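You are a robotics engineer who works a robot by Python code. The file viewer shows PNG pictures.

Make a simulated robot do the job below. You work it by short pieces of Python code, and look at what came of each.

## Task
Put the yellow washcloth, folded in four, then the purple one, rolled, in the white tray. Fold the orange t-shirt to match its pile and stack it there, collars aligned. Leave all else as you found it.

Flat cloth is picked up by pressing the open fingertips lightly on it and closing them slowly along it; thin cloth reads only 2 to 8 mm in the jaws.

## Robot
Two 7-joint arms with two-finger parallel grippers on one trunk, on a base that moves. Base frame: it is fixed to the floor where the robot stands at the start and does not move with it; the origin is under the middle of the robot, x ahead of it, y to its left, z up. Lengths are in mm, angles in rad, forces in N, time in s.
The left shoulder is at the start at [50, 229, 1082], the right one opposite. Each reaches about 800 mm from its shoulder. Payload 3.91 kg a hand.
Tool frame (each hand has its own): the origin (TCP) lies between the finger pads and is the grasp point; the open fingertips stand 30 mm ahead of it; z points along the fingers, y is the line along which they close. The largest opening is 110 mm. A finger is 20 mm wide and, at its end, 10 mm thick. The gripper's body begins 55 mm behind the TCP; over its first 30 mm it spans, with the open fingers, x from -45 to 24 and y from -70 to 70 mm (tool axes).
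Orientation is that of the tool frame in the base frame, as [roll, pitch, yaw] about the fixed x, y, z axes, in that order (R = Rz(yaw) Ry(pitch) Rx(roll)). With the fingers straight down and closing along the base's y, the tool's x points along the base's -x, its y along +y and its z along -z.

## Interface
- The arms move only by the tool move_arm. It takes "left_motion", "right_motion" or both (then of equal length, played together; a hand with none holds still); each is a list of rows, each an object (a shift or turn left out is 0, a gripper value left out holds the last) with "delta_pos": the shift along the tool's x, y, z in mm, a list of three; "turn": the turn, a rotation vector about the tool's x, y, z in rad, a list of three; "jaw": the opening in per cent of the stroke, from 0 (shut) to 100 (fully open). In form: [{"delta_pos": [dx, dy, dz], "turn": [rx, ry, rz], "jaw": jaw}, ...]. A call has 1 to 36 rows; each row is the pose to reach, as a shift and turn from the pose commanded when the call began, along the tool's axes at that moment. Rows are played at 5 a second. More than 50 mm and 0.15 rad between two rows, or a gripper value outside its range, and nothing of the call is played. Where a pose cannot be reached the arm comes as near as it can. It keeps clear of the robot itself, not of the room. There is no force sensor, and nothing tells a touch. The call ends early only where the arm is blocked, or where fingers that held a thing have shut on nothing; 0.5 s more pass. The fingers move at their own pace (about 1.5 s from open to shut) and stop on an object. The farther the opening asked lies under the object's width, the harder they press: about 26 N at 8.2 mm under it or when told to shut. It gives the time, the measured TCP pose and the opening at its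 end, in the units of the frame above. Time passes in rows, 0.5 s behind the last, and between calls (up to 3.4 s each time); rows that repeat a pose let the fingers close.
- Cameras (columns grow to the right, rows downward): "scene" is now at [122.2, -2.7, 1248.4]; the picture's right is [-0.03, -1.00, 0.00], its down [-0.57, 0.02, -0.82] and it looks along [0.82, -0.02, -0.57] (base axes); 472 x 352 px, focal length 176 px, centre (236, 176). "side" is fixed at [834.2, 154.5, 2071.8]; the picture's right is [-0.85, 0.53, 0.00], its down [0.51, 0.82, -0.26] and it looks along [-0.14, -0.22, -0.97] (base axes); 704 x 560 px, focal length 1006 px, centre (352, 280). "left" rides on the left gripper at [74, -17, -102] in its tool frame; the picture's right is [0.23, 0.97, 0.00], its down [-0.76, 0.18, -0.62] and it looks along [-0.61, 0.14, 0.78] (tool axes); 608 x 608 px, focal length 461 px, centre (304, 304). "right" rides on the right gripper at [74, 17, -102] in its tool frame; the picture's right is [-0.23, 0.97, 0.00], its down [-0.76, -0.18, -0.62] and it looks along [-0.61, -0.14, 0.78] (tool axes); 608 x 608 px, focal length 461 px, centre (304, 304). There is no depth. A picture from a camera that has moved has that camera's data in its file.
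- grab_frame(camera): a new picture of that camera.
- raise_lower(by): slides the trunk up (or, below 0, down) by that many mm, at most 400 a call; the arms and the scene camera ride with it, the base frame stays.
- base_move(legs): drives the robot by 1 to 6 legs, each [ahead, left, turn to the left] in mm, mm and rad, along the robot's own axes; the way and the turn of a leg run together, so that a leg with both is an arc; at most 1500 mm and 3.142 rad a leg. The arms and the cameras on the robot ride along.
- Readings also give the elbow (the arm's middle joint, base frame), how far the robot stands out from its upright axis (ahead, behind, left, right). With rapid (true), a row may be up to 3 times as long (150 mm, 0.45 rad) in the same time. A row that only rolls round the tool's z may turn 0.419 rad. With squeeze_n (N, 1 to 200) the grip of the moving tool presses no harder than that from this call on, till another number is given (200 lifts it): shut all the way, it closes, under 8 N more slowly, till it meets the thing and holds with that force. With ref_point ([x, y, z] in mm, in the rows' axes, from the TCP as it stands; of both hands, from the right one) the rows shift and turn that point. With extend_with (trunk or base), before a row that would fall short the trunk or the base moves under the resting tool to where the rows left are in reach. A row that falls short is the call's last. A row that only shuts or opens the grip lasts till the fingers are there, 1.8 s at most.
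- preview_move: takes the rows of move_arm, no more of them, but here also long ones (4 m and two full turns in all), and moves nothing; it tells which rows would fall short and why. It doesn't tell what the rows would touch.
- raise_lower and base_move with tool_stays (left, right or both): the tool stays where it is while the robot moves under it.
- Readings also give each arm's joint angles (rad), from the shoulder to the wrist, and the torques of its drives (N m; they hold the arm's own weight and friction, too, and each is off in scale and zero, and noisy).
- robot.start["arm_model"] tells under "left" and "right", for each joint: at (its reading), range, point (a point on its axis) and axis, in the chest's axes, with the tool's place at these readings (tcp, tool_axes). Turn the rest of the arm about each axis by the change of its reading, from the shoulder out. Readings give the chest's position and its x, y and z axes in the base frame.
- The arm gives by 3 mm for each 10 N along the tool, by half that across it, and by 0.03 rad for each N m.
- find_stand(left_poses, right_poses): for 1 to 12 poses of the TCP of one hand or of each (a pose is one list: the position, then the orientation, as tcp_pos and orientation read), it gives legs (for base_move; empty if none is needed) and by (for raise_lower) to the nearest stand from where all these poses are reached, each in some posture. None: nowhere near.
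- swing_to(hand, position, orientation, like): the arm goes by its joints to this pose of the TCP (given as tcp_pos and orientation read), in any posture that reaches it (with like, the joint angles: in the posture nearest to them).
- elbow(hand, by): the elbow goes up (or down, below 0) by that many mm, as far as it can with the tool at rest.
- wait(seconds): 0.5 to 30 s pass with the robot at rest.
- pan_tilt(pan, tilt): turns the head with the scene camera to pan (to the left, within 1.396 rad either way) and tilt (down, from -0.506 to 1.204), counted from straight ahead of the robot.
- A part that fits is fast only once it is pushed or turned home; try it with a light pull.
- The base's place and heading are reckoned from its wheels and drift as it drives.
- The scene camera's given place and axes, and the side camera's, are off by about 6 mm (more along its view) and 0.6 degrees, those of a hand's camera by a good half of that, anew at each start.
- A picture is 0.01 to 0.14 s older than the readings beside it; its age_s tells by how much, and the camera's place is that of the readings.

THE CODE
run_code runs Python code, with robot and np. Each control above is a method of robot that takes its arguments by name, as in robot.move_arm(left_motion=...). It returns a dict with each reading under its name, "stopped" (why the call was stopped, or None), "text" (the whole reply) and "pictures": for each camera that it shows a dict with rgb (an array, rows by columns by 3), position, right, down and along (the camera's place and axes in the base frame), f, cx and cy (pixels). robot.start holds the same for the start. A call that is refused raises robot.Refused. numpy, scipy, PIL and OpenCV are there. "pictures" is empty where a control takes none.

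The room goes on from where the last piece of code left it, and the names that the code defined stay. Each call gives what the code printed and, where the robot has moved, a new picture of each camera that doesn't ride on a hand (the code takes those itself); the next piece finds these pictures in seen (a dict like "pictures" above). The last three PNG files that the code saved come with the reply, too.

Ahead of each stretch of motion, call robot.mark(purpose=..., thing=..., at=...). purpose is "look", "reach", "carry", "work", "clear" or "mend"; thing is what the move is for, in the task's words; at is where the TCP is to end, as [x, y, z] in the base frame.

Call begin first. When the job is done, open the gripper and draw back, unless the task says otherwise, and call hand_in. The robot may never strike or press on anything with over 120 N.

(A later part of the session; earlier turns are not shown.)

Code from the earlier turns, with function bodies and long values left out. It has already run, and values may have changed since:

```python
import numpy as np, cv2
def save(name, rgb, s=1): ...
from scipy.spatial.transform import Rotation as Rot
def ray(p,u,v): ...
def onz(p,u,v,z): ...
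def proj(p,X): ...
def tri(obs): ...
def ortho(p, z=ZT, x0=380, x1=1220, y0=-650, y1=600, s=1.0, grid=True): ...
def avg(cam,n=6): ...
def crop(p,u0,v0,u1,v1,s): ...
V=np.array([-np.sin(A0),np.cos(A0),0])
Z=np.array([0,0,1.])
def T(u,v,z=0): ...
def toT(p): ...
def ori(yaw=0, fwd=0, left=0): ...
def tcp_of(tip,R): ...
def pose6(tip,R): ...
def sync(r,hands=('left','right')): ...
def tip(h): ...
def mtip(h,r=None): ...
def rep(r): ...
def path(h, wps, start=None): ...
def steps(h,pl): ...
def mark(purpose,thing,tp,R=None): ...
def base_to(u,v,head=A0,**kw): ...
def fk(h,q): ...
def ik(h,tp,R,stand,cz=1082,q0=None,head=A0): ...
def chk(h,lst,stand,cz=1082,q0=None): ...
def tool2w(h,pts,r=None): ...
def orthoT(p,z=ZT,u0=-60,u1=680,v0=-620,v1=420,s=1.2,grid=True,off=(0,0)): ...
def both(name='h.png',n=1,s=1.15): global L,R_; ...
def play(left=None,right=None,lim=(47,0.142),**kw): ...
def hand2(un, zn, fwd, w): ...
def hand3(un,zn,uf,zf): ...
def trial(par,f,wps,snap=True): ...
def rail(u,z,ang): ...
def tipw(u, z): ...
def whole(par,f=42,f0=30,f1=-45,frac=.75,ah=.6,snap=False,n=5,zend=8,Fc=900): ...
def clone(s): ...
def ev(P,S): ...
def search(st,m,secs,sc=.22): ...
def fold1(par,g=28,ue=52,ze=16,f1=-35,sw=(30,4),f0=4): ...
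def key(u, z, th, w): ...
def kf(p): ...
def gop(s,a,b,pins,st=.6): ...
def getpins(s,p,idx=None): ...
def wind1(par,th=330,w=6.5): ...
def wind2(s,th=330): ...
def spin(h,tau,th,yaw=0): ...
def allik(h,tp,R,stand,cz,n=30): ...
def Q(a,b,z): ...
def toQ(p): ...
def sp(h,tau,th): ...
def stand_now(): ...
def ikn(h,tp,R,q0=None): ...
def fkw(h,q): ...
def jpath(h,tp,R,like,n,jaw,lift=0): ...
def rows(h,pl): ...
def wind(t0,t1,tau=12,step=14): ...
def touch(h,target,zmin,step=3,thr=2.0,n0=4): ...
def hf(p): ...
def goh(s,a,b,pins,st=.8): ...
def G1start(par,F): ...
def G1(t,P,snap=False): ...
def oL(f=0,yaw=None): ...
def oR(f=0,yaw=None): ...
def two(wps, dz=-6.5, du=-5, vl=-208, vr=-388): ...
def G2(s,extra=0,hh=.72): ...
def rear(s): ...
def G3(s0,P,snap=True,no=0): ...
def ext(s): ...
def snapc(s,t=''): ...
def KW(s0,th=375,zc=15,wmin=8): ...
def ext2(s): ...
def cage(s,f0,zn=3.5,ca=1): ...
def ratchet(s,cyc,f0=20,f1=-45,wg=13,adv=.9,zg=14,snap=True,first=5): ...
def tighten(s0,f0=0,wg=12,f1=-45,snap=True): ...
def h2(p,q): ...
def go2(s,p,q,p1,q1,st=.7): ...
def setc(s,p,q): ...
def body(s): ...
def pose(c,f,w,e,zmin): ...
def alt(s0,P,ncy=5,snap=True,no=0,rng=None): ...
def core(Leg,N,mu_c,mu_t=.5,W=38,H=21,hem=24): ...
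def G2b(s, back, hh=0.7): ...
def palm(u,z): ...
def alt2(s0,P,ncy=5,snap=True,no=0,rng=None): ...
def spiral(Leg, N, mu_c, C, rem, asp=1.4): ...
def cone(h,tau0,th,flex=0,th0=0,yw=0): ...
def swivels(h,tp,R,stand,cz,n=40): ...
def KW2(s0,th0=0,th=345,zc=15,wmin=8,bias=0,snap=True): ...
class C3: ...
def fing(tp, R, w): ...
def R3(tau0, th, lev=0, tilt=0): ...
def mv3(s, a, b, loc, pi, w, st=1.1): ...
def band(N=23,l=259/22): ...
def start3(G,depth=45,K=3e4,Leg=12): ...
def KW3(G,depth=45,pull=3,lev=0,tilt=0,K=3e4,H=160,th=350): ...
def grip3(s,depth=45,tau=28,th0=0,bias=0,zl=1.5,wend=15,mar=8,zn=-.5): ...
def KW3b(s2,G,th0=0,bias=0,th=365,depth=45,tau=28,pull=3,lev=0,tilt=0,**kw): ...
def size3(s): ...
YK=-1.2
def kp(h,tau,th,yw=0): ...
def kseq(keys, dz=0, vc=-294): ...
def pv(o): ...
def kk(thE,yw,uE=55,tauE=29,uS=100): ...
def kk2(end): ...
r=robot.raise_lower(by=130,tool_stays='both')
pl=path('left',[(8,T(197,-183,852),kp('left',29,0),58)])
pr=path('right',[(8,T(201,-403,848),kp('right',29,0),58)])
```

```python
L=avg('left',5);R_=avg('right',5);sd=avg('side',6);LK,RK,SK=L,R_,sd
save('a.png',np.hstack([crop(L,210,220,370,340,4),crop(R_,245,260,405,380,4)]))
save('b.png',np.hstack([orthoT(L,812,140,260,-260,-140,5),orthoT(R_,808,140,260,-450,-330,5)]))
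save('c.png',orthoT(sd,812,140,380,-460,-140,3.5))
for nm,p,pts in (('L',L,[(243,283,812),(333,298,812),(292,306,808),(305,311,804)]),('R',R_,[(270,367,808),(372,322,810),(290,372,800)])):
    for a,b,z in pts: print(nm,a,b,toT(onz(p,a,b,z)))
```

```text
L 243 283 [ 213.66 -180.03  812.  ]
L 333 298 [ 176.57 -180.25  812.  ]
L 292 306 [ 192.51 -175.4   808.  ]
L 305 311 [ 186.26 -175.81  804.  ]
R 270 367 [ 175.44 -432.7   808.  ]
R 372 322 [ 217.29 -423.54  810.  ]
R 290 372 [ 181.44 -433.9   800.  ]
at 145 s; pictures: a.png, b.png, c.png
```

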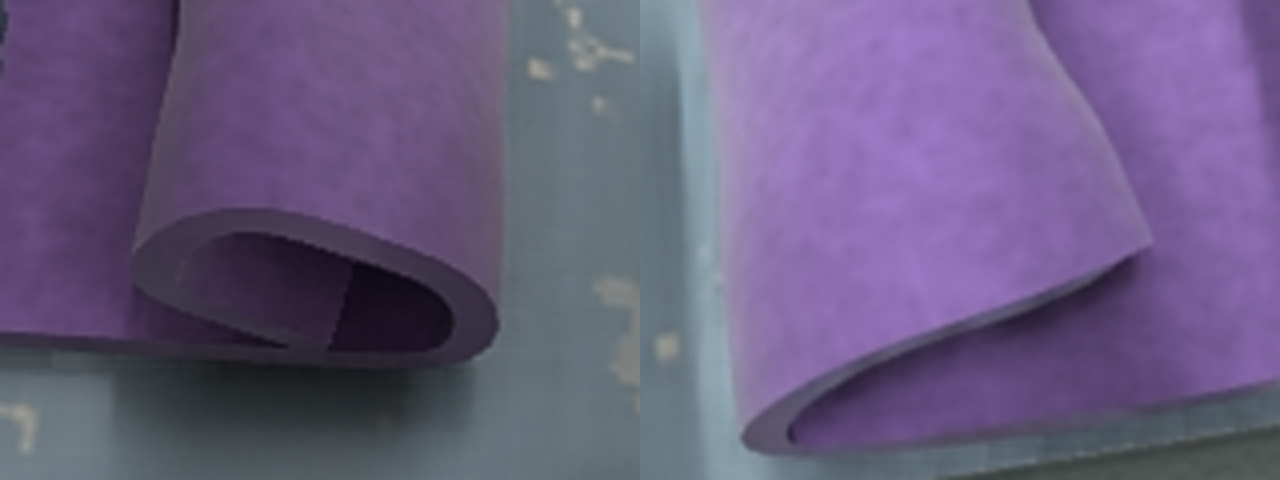

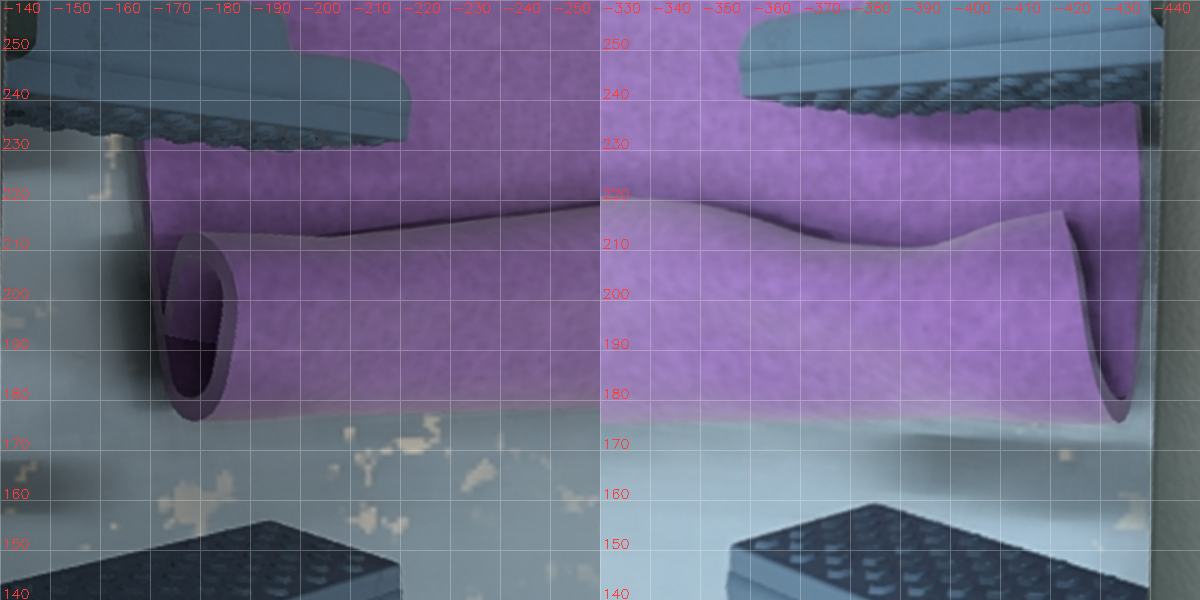

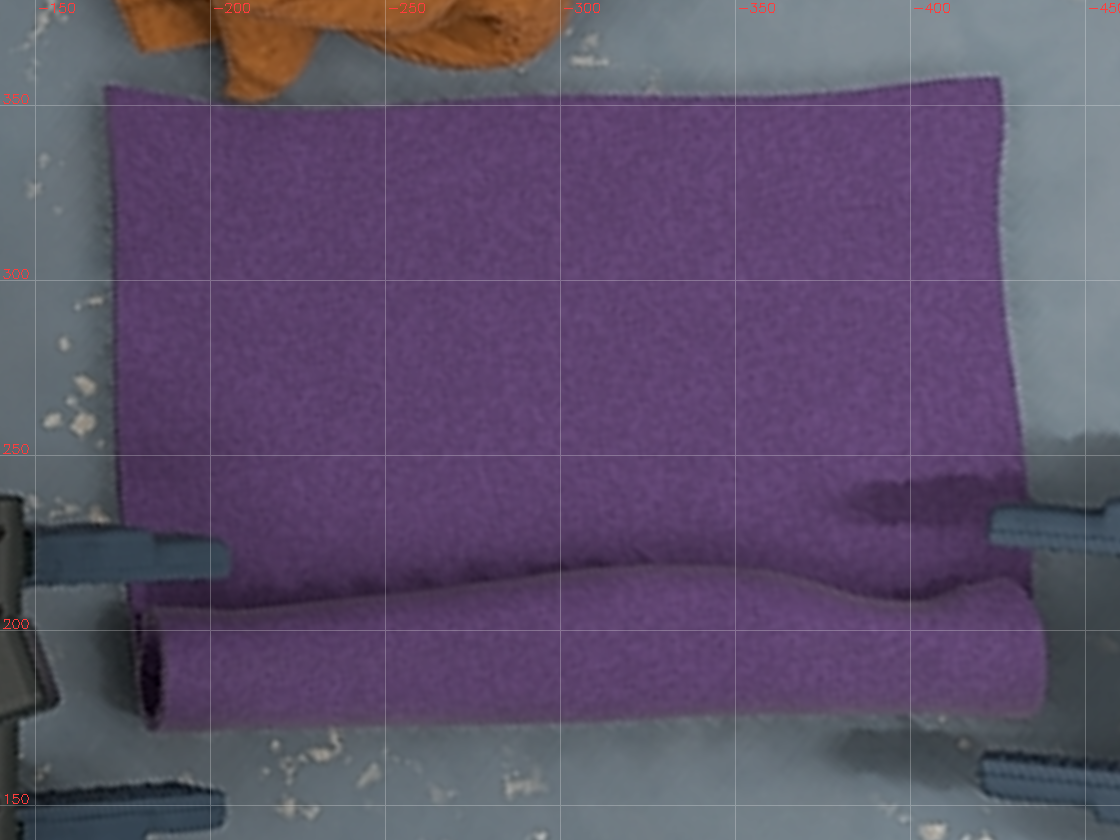

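```python
mark('reach','purple washcloth',T(195,-200,814),kp('left',29,0))
pl=path('left',[(2,T(195,-198,830),None,50),(2,T(195,-200,813.5),None,49)]);pr=path('right',[(2,T(196.5,-402,826),None,53),(2,T(196.5,-402,809),None,52)])
play(pl,pr)
both()
```

```text
t 146.5 stopped None base [324.4, -336.8, 0.043] chest z 1274.7
  left tip(T) [ 194.44 -200.94  815.5 ] err [-0.47 -0.99  2.  ] open 49.8 q [0.609, 0.934, -1.412, 1.464, -0.611, 0.724, -2.016] tq [7.85, 5.26, 3.24, 1.25, 0.32, -0.02, -0.09]
  right tip(T) [ 196.11 -401.74  809.06] err [-0.42  0.22  0.06] open 52.7 q [0.531, 0.703, -1.218, 1.405, -0.986, 0.761, -1.737] tq [9.1, 3.31, 4.55, 3.78, 0.54, 0.1, 0.02]
at 147 s; pictures: scene, side, h.png
```

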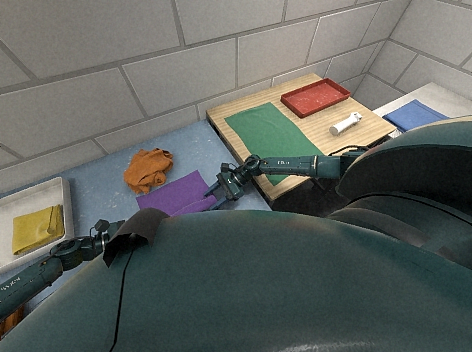

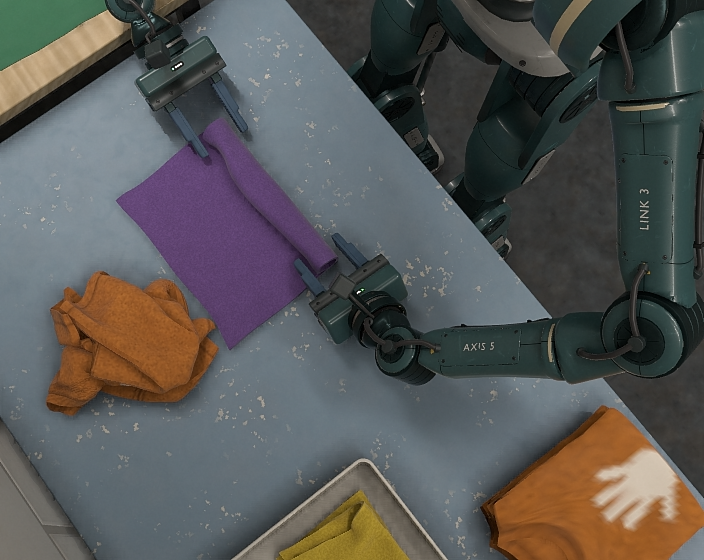

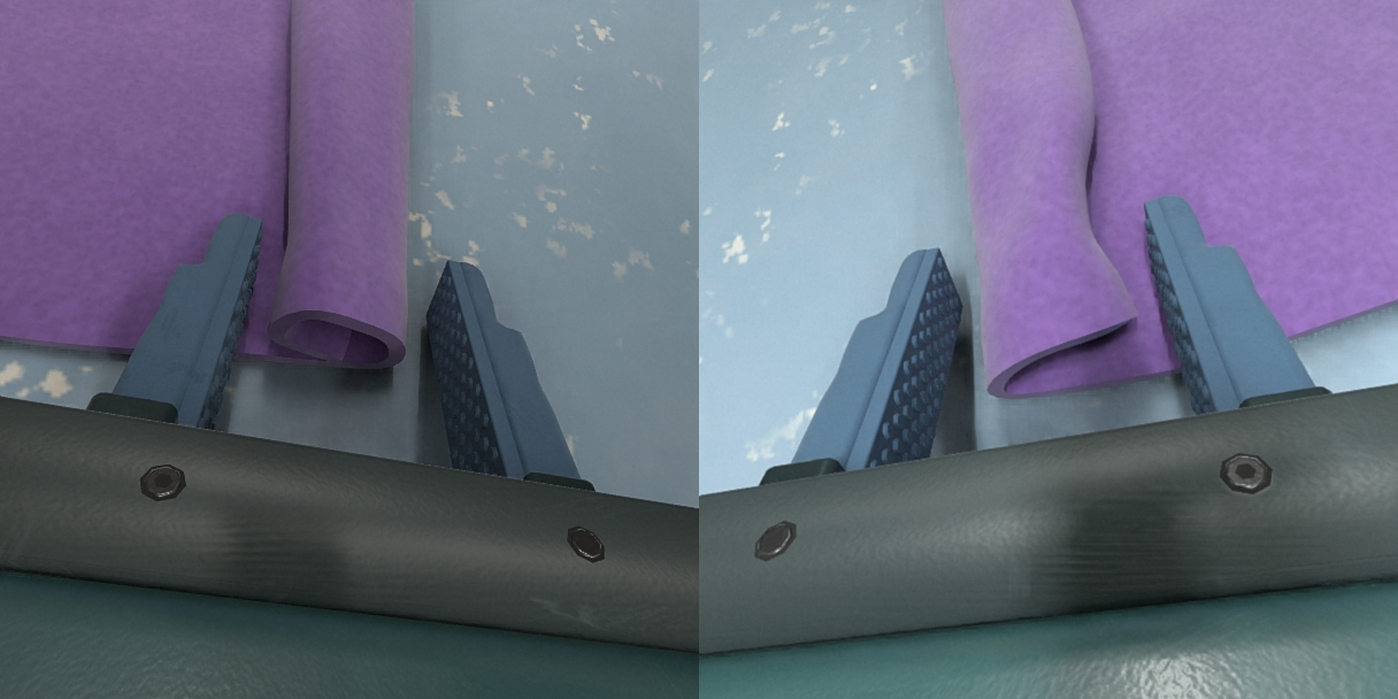

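```python
def planez(p1,p2,box,zs):
    sc=[]
    for z in zs:
        a=orthoT(p1,z,*box,3,False).astype(float).mean(2);b=orthoT(p2,z,*box,3,False).astype(float).mean(2)
        a-=cv2.GaussianBlur(a,(0,0),6);b-=cv2.GaussianBlur(b,(0,0),6);sc.append((a*b).sum()/np.sqrt((a*a).sum()*(b*b).sum()))
    i=int(np.argmax(sc));return zs[i],round(sc[i],2)
L=avg('left',5);R_=avg('right',5);zs=np.arange(785,815,.5)
print('R',planez(RK,R_,(90,150,-385,-320),zs),planez(RK,R_,(120,170,-370,-300),zs),planez(RK,R_,(250,300,-380,-320),zs))
print('L',planez(LK,L,(90,150,-280,-215),zs),planez(LK,L,(120,170,-300,-225),zs),planez(LK,L,(250,300,-280,-220),zs))
```

```text
R (np.float64(805.0), np.float64(0.3)) (np.float64(804.0), np.float64(0.16)) (np.float64(802.5), np.float64(0.15))
L (np.float64(804.0), np.float64(0.46)) (np.float64(805.0), np.float64(0.83)) (np.float64(808.5), np.float64(0.34))
at 147 s; pictures: none, as the robot has not moved
```

```python
mark('reach','purple washcloth',T(189,-200,815),kp('left',29,0))
pl=path('left',[(1,T(195,-200,814.3),None,49),(2,T(194,-200,814.3),None,43)]);pr=path('right',[(1,T(196.5,-402,806.5),None,52),(2,T(195.5,-402,806.5),None,46)])
play(pl,pr)
both()
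```

```text
t 147.7 stopped None base [324.4, -336.8, 0.043] chest z 1274.6
  left tip(T) [ 194.13 -201.23  815.48] err [ 0.25 -1.22  1.18] open 43.1 q [0.602, 0.937, -1.407, 1.47, -0.606, 0.716, -2.019] tq [7.08, 5.71, 2.65, 1.85, 0.18, 0.21, -0.1]
  right tip(T) [ 195.71 -401.65  807.34] err [0.17 0.37 0.84] open 45.8 q [0.525, 0.702, -1.215, 1.4, -0.984, 0.761, -1.749] tq [8.56, 2.78, 4.4, 3.26, 0.61, 0.26, -0.05]
at 148 s; pictures: scene, side, h.png
```

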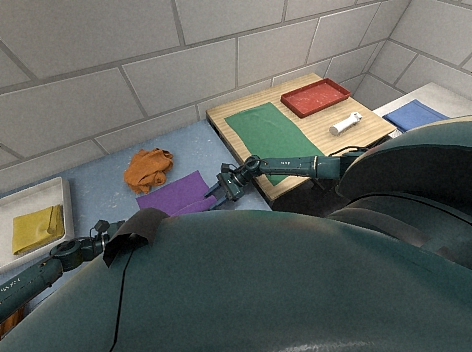

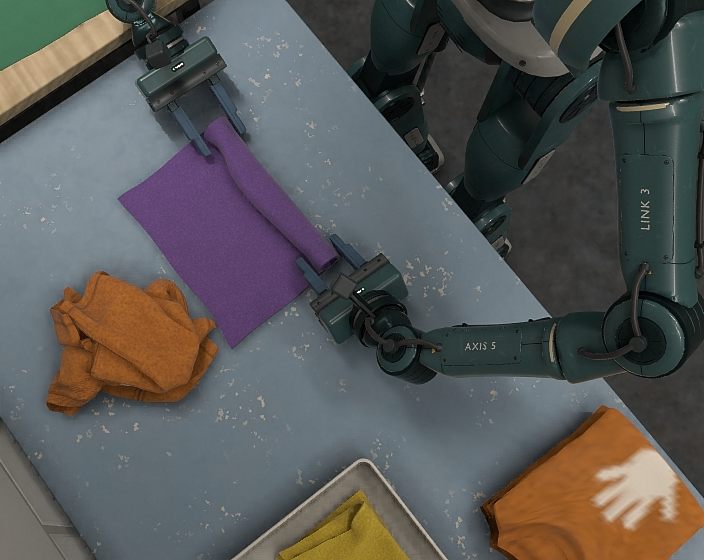

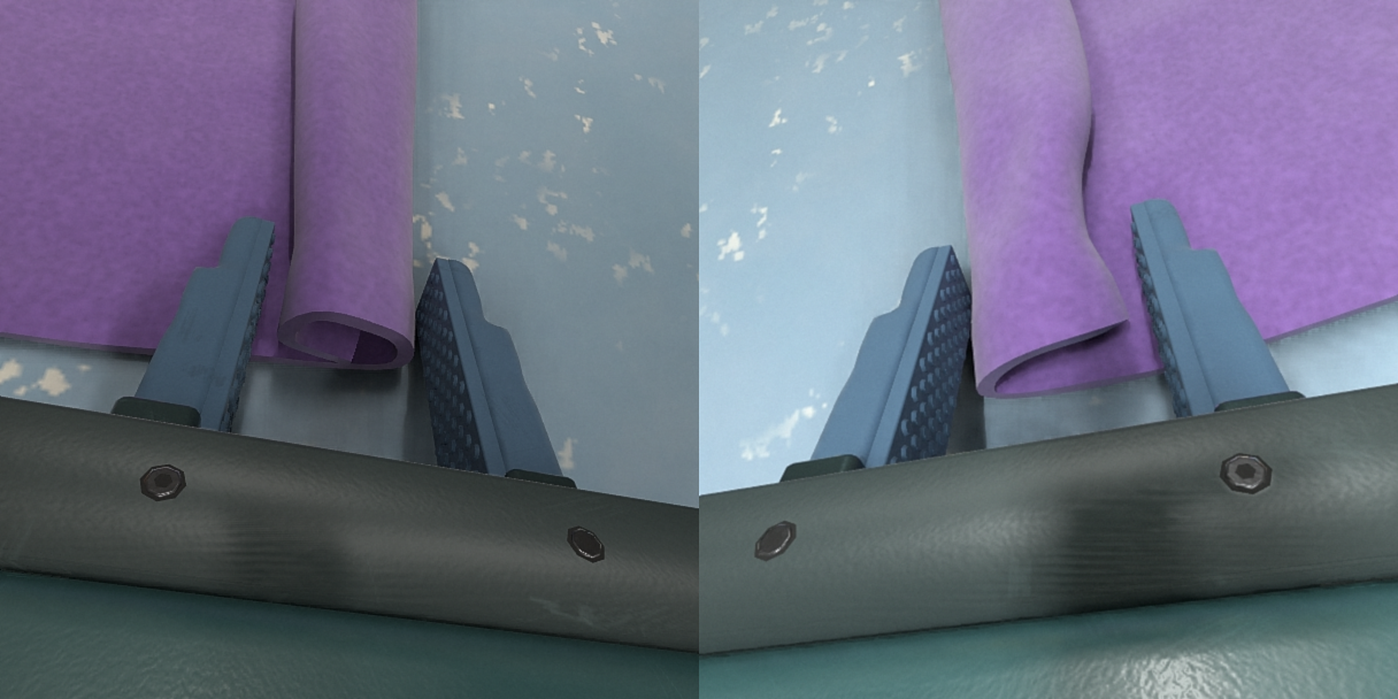

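```python
pl=path('left',[(1,T(193.5,-200,816),None,41),(7,T(186,-200,816.3),None,9),(2,None,None,0),(1,None,None,0)])
pr=path('right',[(1,T(195,-402,808),None,44),(7,T(187,-402,808.3),None,9),(2,None,None,0),(1,None,None,0)])
play(pl,pr)
both()
```

```text
t 150.9 stopped None base [324.4, -336.8, 0.043] chest z 1274.6
  left tip(T) [ 185.82 -200.45  817.54] err [-0.13 -0.46  1.24] open 8.9 q [0.593, 0.956, -1.41, 1.504, -0.614, 0.7, -2.016] tq [7.26, 5.41, 2.58, 1.59, 0.16, 0.14, -0.12]
  right tip(T) [ 186.7  -401.74  808.77] err [-0.32  0.23  0.47] open 10.9 q [0.51, 0.724, -1.218, 1.442, -0.99, 0.74, -1.74] tq [9.03, 2.71, 4.68, 3.65, 0.57, 0.22, -0.08]
at 151 s; pictures: scene, side, h.png
```

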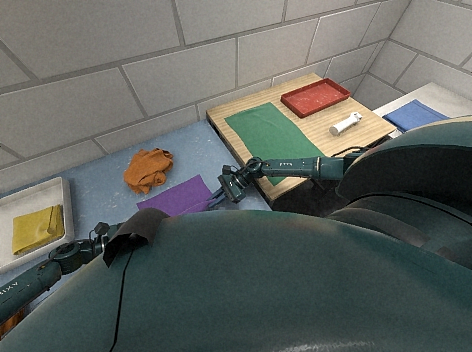

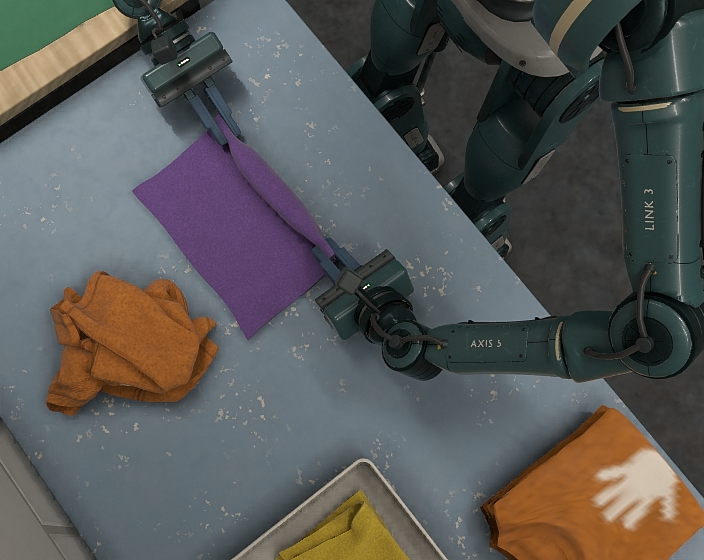

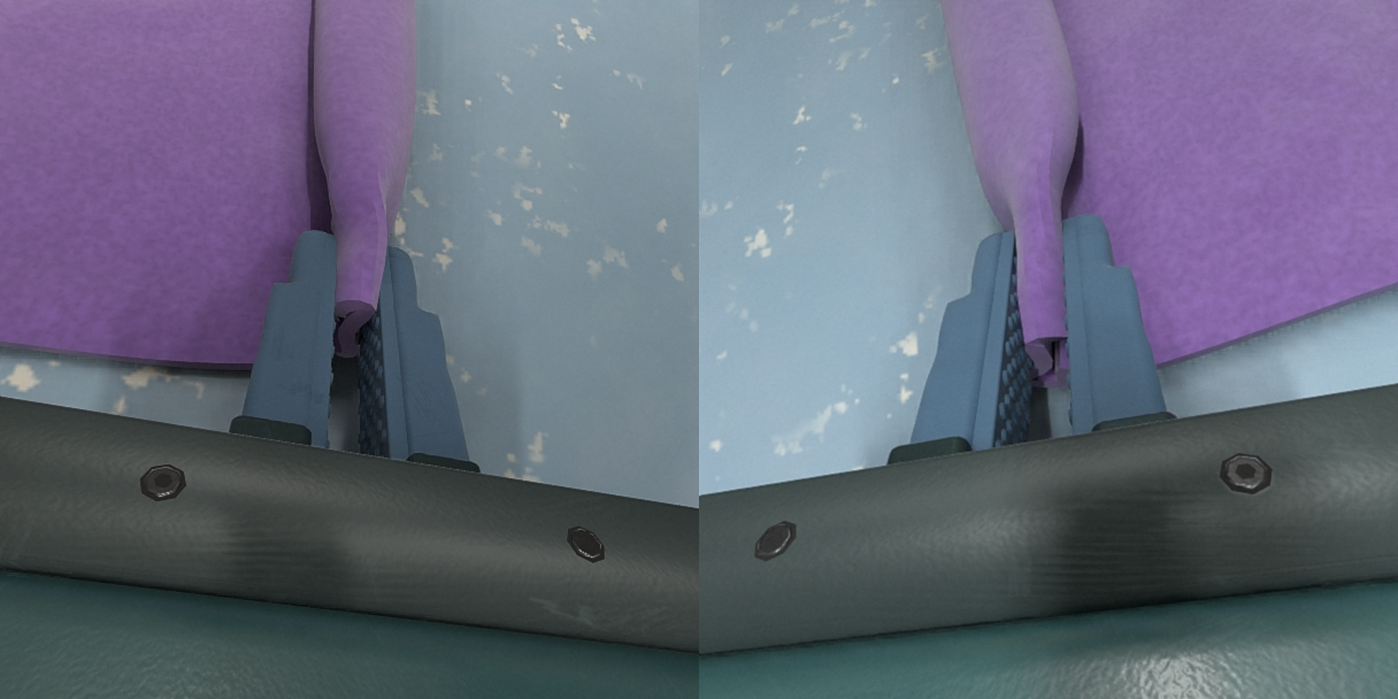

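```python
VC=-294
def kpath(keys):
    # keys: (rows,u,z,half,tau,th,yw,jaw)
    o={}
    for h in('left','right'):
        sg=1 if h=='left' else -1
        o[h]=path(h,[(n,T(u+(0 if sg>0 else 1),VC+sg*hf_,z-(0 if sg>0 else 7.5)),kp(h,tau,th,yw),j) for n,u,z,hf_,tau,th,yw,j in keys])
    return o['left'],o['right']
def kspin(t0,t1,tau=3,step=16):
    n=int(np.ceil(abs(t1-t0)/step));return [[(tip(h),kp(h,tau,t0+(t1-t0)*(i+1)/n),0) for i in range(n)] for h in('left','right')]
mark('work','purple washcloth',T(115,VC+105,955),kp('left',3,50))
pl,pr=kpath([(3,182,870,102.5,22,12,0,0),(5,120,955,105,3,46,0,0)])
r=play(pl,pr,quiet=True)
if not r['stopped']:
    pl,pr=kspin(46,174);play(pl,pr,lim=(47,.41))
both()
```

```text
t 155.4 stopped None base [324.4, -336.8, 0.043] chest z 1275.4
  left tip(T) [ 120.21 -192.4   957.6 ] err [ 0.55 -3.36  2.6 ] open 5.9 q [0.792, 1.22, -1.749, 1.808, 0.079, 0.93, 0.476] tq [5.85, 7.92, 2.52, 0.73, 0.45, 0.63, 0.0]
  right tip(T) [ 120.62 -395.49  948.92] err [-0.72  3.46  1.42] open 7.5 q [0.74, 0.991, -1.632, 1.791, -0.042, 0.759, 0.607] tq [8.31, 6.57, 4.36, 2.24, 0.54, 0.68, 0.12]
at 156 s; pictures: scene, side, h.png
```

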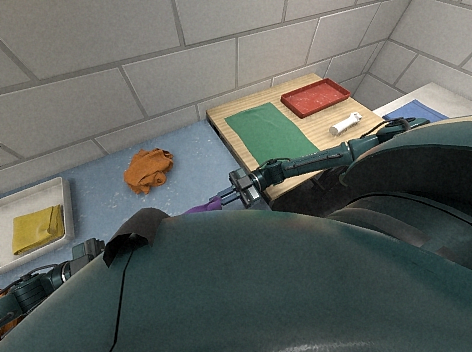

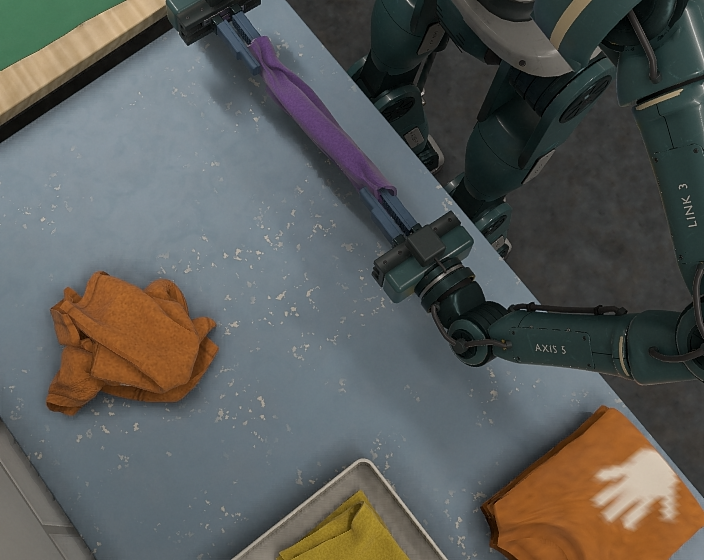

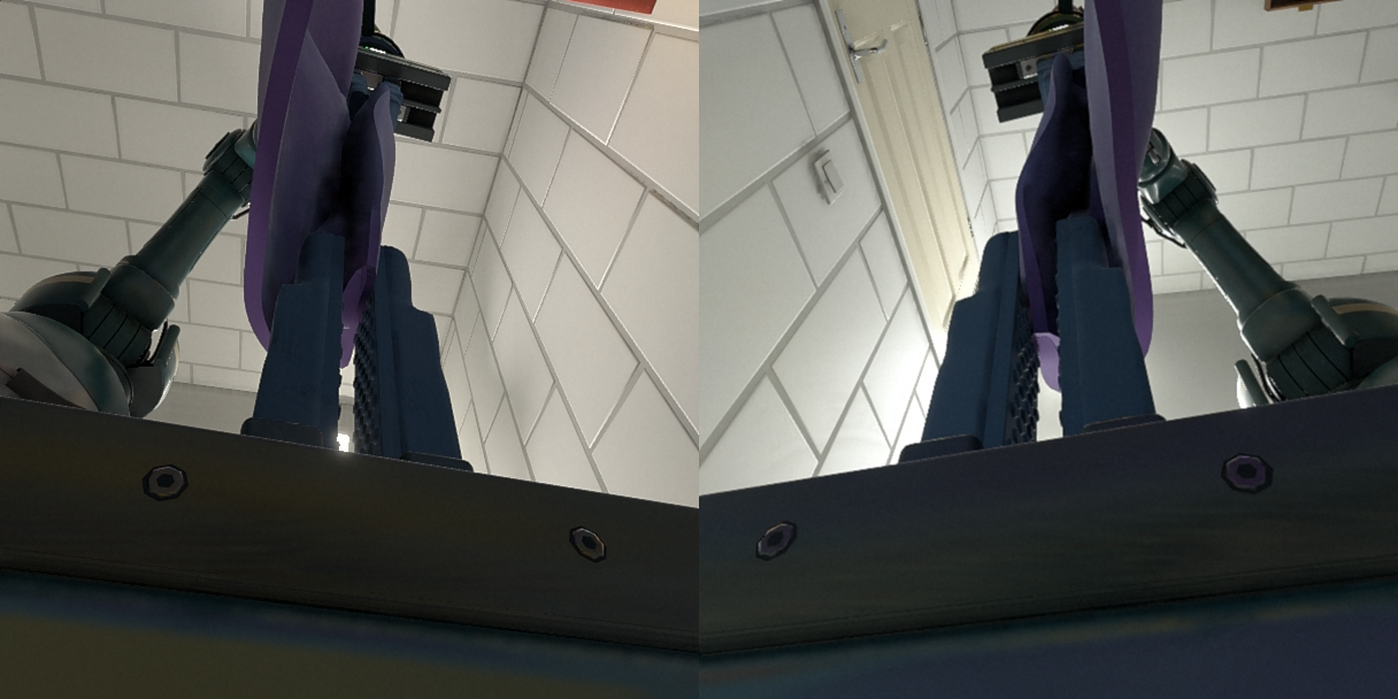

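```python
sd=avg('side',6)
save('a.png',crop(sd,220,10,440,240,5))
def bright(im,g=.55): return (255*(im/255.)**g).astype(np.uint8)
save('b.png',bright(np.hstack([crop(L,180,0,420,360,3),crop(R_,220,0,460,360,3)])))
```

```text
at 156 s; pictures: a.png, b.png
```

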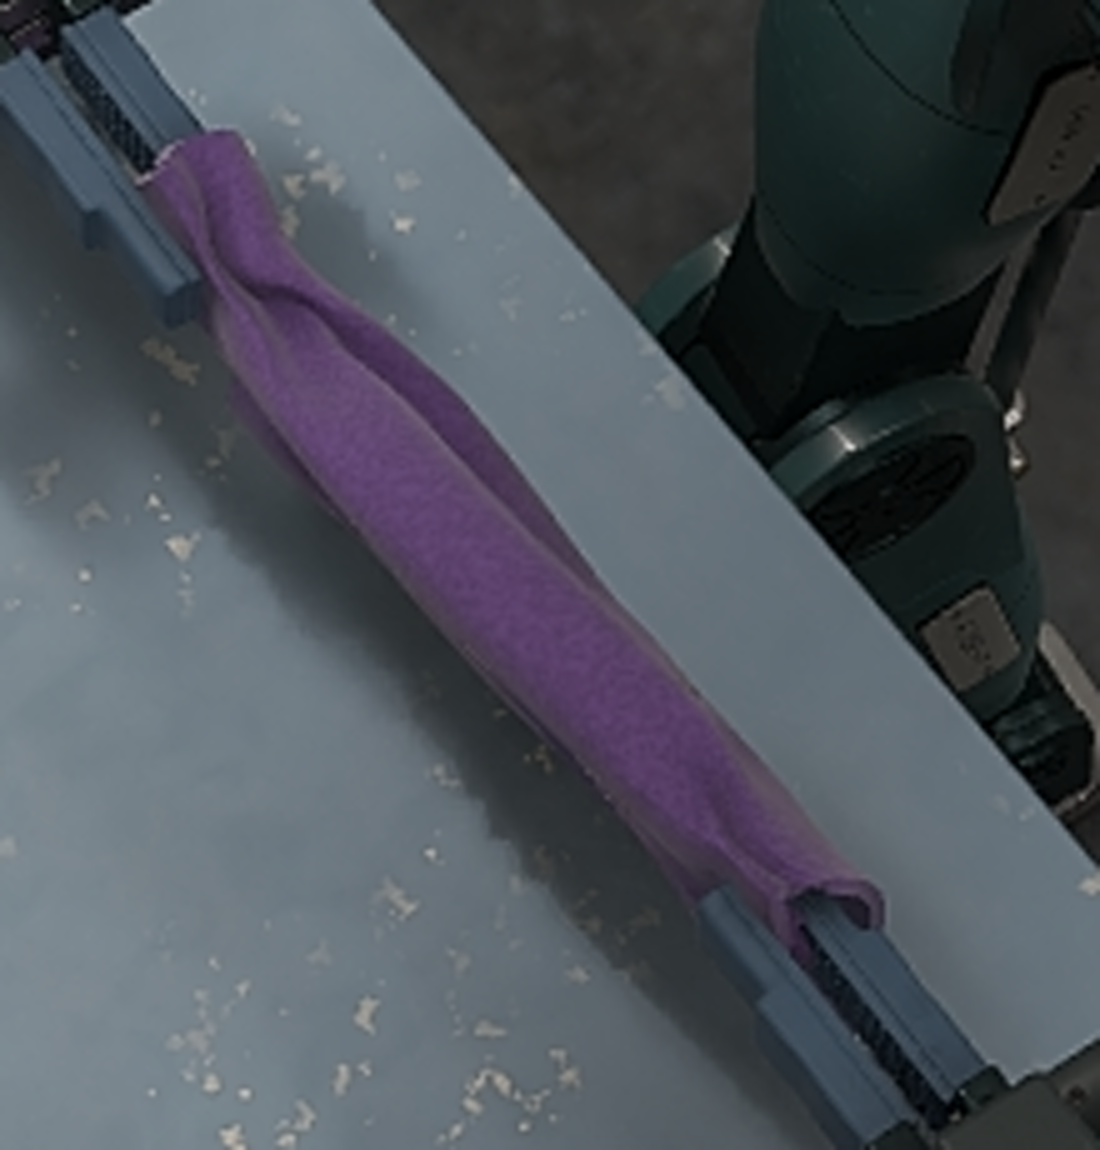

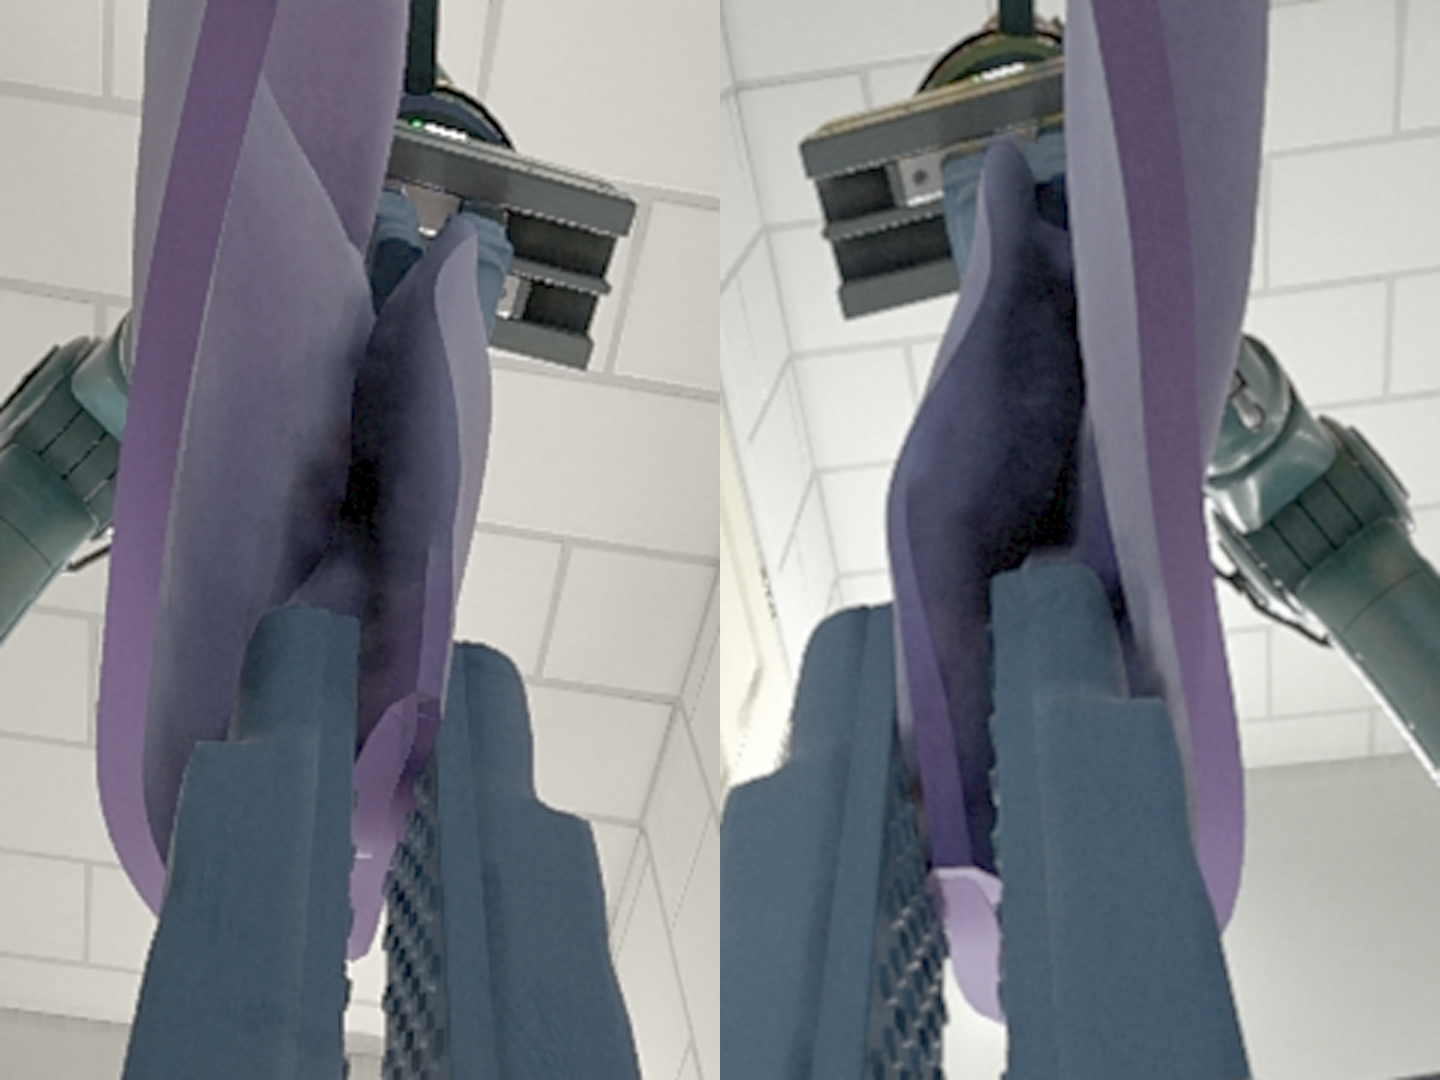

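```python
L=avg('left',10);R_=avg('right',10)
save('a.png',bright(np.hstack([crop(L,270,170,360,330,7),crop(R_,260,190,350,350,7)]),.5))
save('b.png',bright(np.hstack([crop(L,270,50,360,210,7),crop(R_,260,35,350,195,7)]),.45))
```

```text
at 156 s; pictures: a.png, b.png
```

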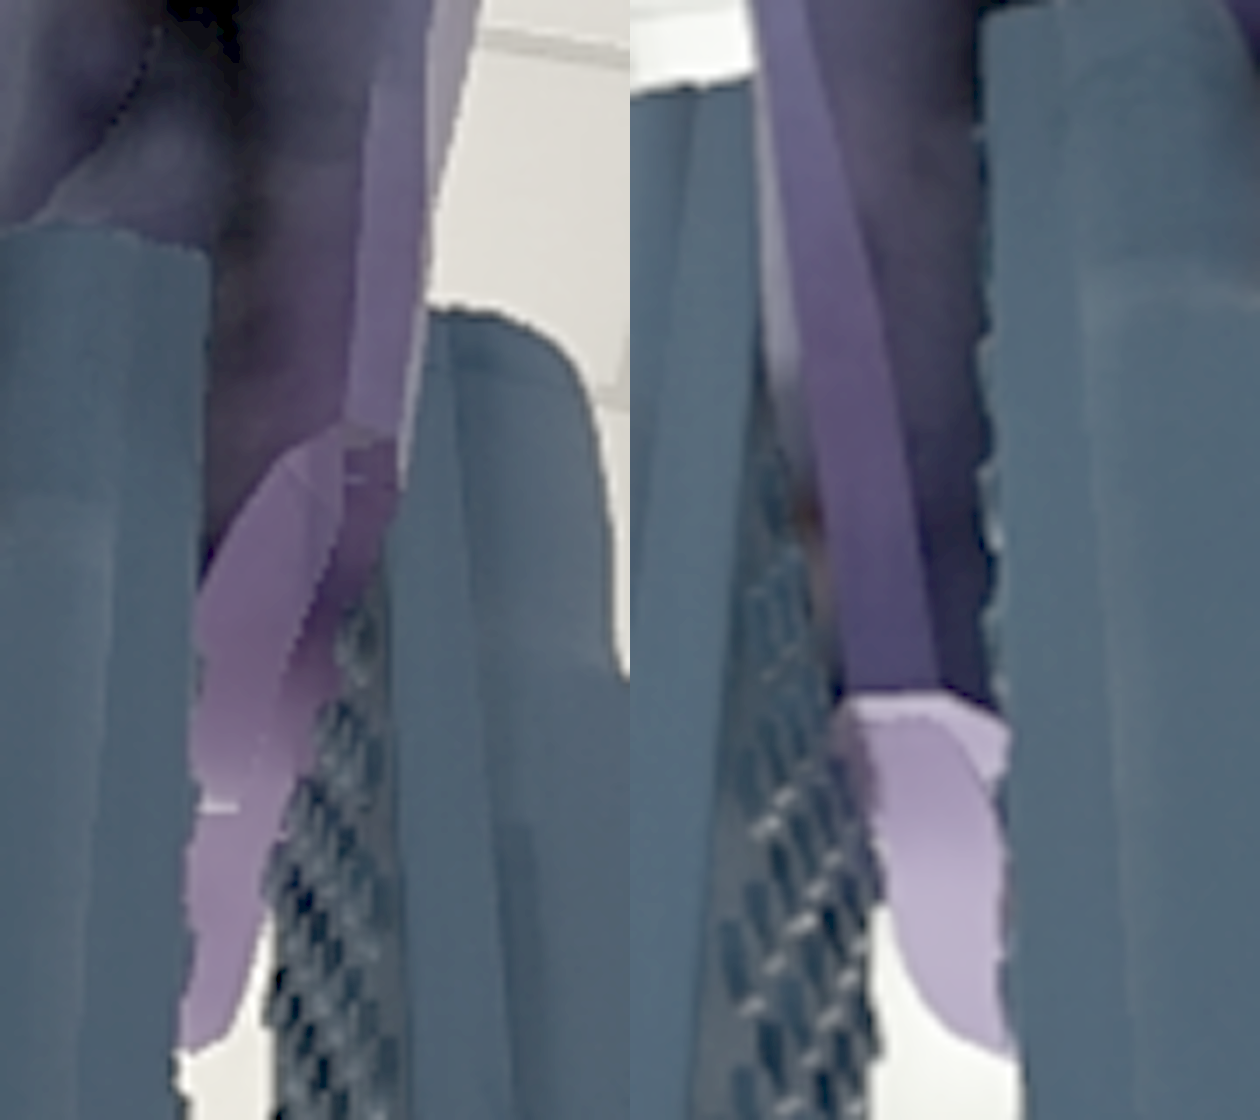

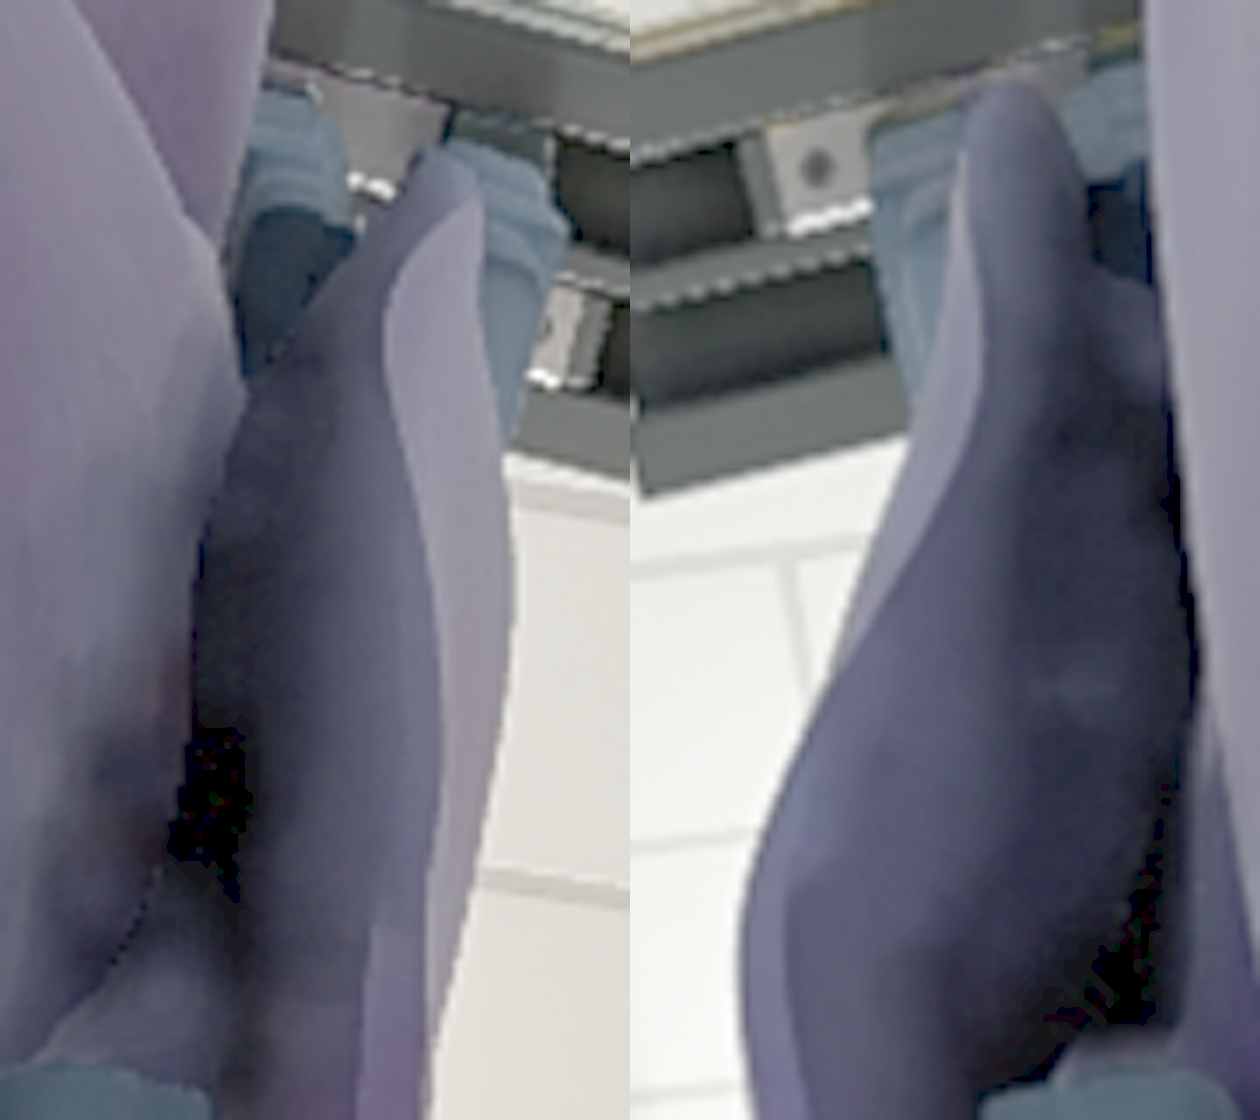

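```python
mark('work','purple washcloth',T(120,VC+102.5,950),kp('left',3,300))
n=8;pl=[];pr=[]
for i in range(n):
    f=min(1,(i+1)/2);t=174+(300-174)*(i+1)/n
    pl.append((T(120,VC+105-2.3*f,955),kp('left',3,t),0));pr.append((T(121,VC-105+2.3*f,947.5),kp('right',3,t),0))
play(pl,pr,lim=(47,.41))
both();sd=avg('side',6)
save('a.png',crop(sd,220,10,440,240,5))
```

```text
t 158.6 stopped None base [324.4, -336.8, 0.043] chest z 1275.8
  left tip(T) [ 119.72 -192.63  955.61] err [-0.14 -1.35  0.61] open 5.6 q [1.136, 1.166, -2.189, 1.812, 0.295, 0.946, 2.499] tq [6.88, 3.8, 2.57, 1.3, 0.25, 0.85, -0.07]
  right tip(T) [ 121.21 -395.24  948.51] err [0.06 1.47 1.01] open 7.3 q [1.133, 0.915, -2.155, 1.792, 0.401, 0.796, 2.463] tq [9.03, 3.31, 3.57, 2.23, 0.32, 0.93, 0.18]
at 159 s; pictures: scene, side, h.png, a.png
```

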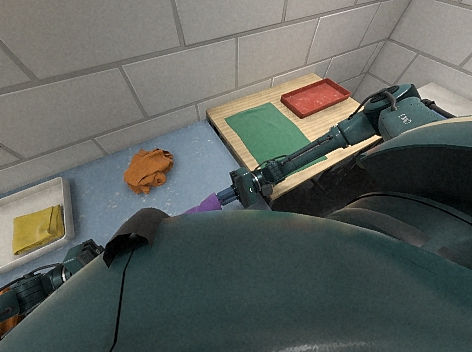

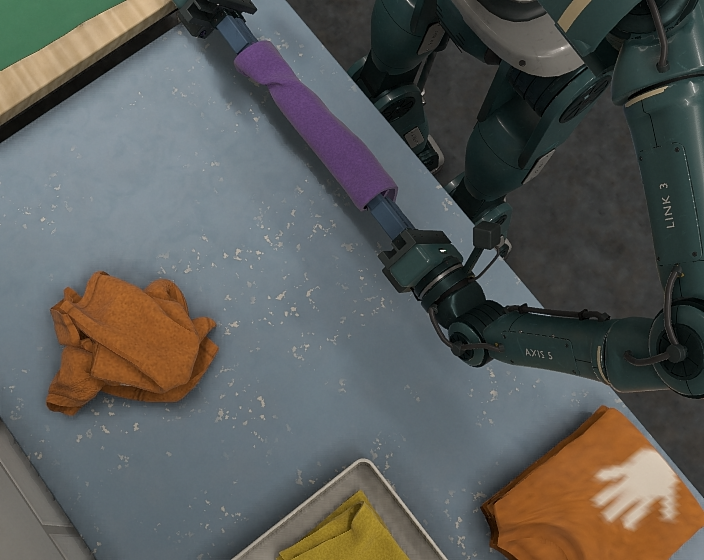

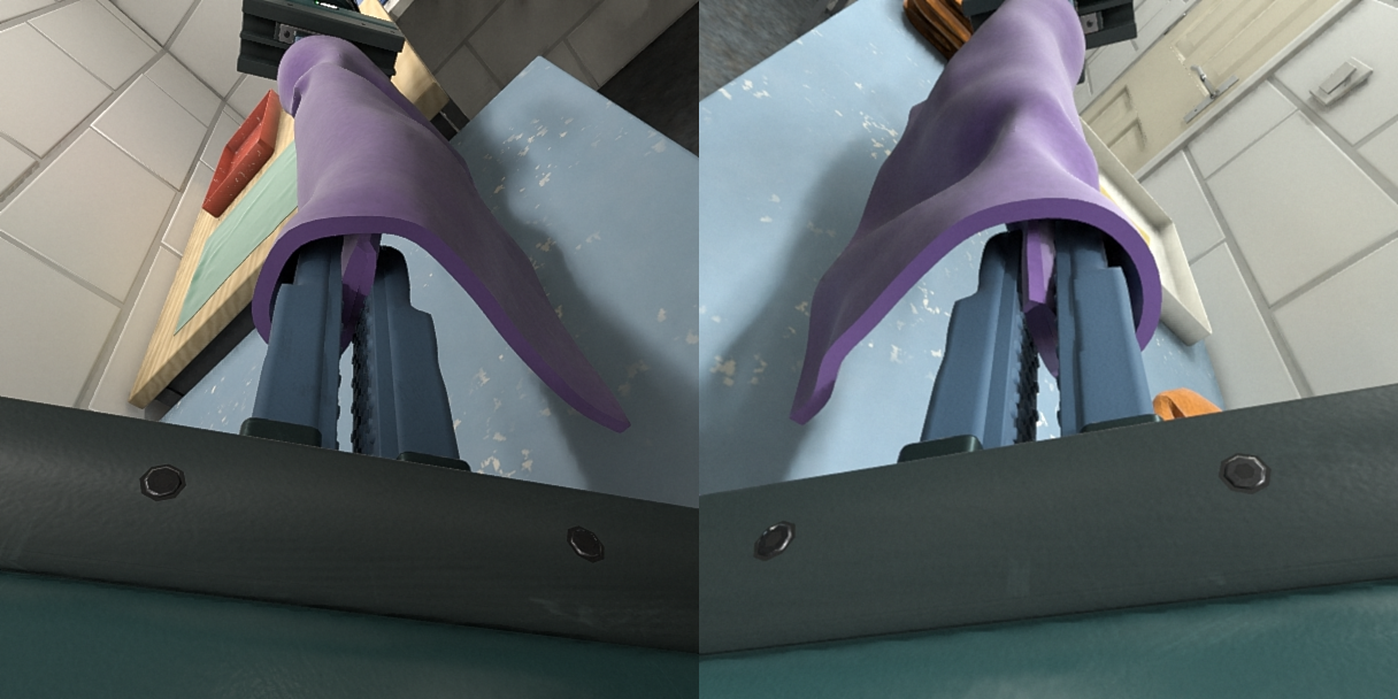

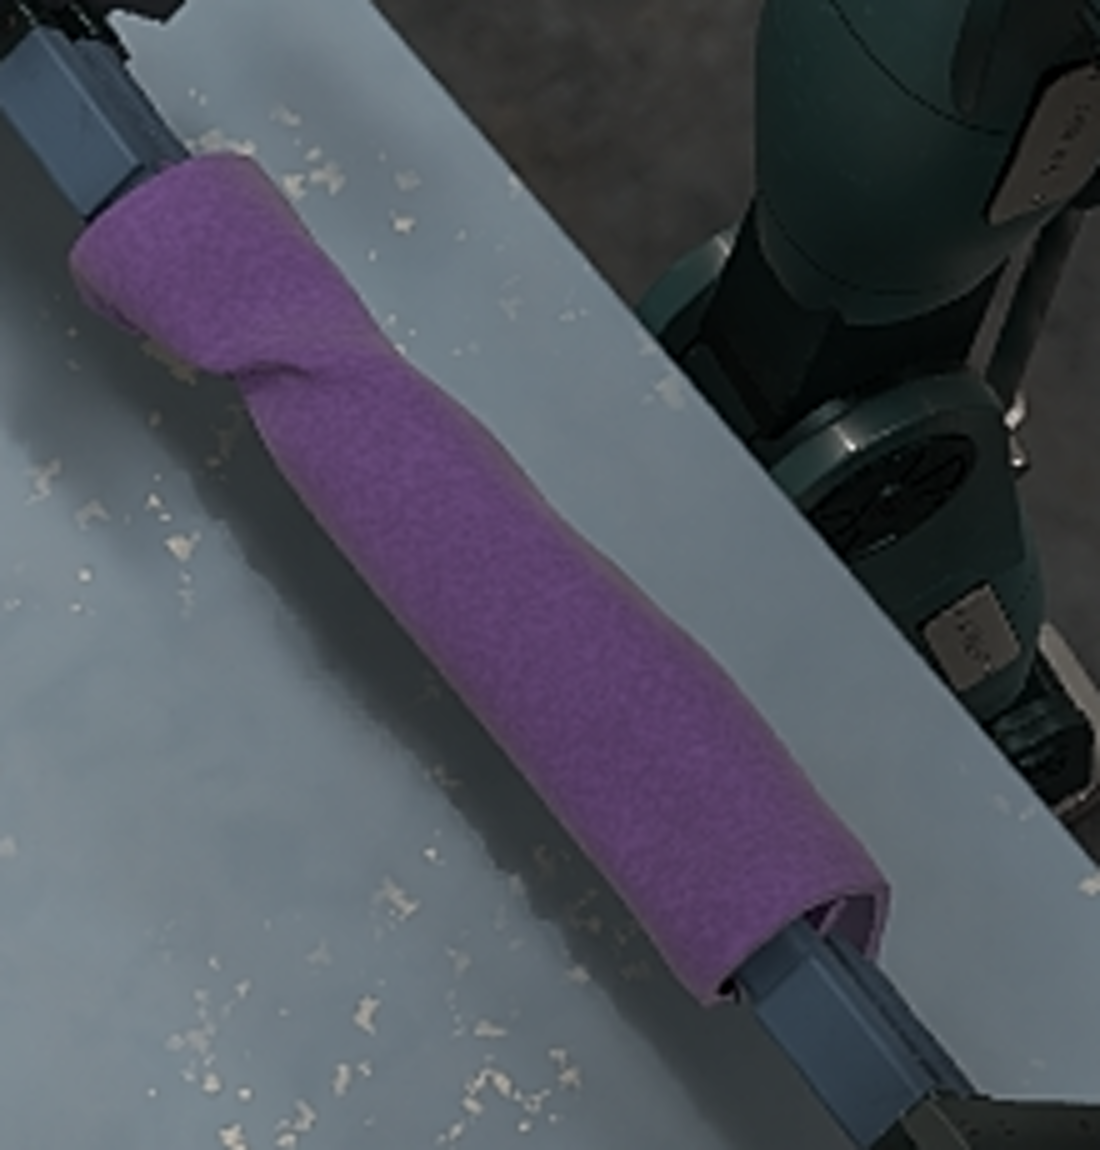

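```python
def onv(p,a,b,v):
    o,d=ray(p,a,b);return o+d*((v-toT(o)[1])/(d@V))
for nm,p,pts,vs in (('L',L,[(548,372),(480,318),(400,215),(350,190),(260,195),(225,260)],(-160,-166,-172)),('R',R_,[(86,365),(130,290),(220,205),(290,175),(370,200),(400,260)],(-430,-424,-418))):
    for v in vs: print(nm,v,[tuple(np.round(toT(onv(p,a,b,v))[[0,2]]).astype(int).tolist()) for a,b in pts])
print(toT(mtip('left')),toT(mtip('right')))
```

```text
L -160 [(92, 874), (94, 913), (88, 957), (92, 970), (106, 985), (126, 980)]
L -166 [(93, 866), (95, 906), (89, 953), (93, 968), (109, 983), (130, 978)]
L -172 [(95, 857), (97, 900), (91, 949), (95, 965), (111, 981), (133, 976)]
R -430 [(94, 883), (86, 919), (86, 956), (92, 973), (108, 982), (126, 977)]
R -424 [(96, 875), (88, 913), (88, 953), (94, 971), (111, 980), (130, 975)]
R -418 [(98, 866), (90, 908), (89, 950), (96, 968), (114, 979), (134, 973)]
[ 119.72 -192.63  955.61] [ 121.21 -395.24  948.51]
at 159 s; pictures: none, as the robot has not moved
```

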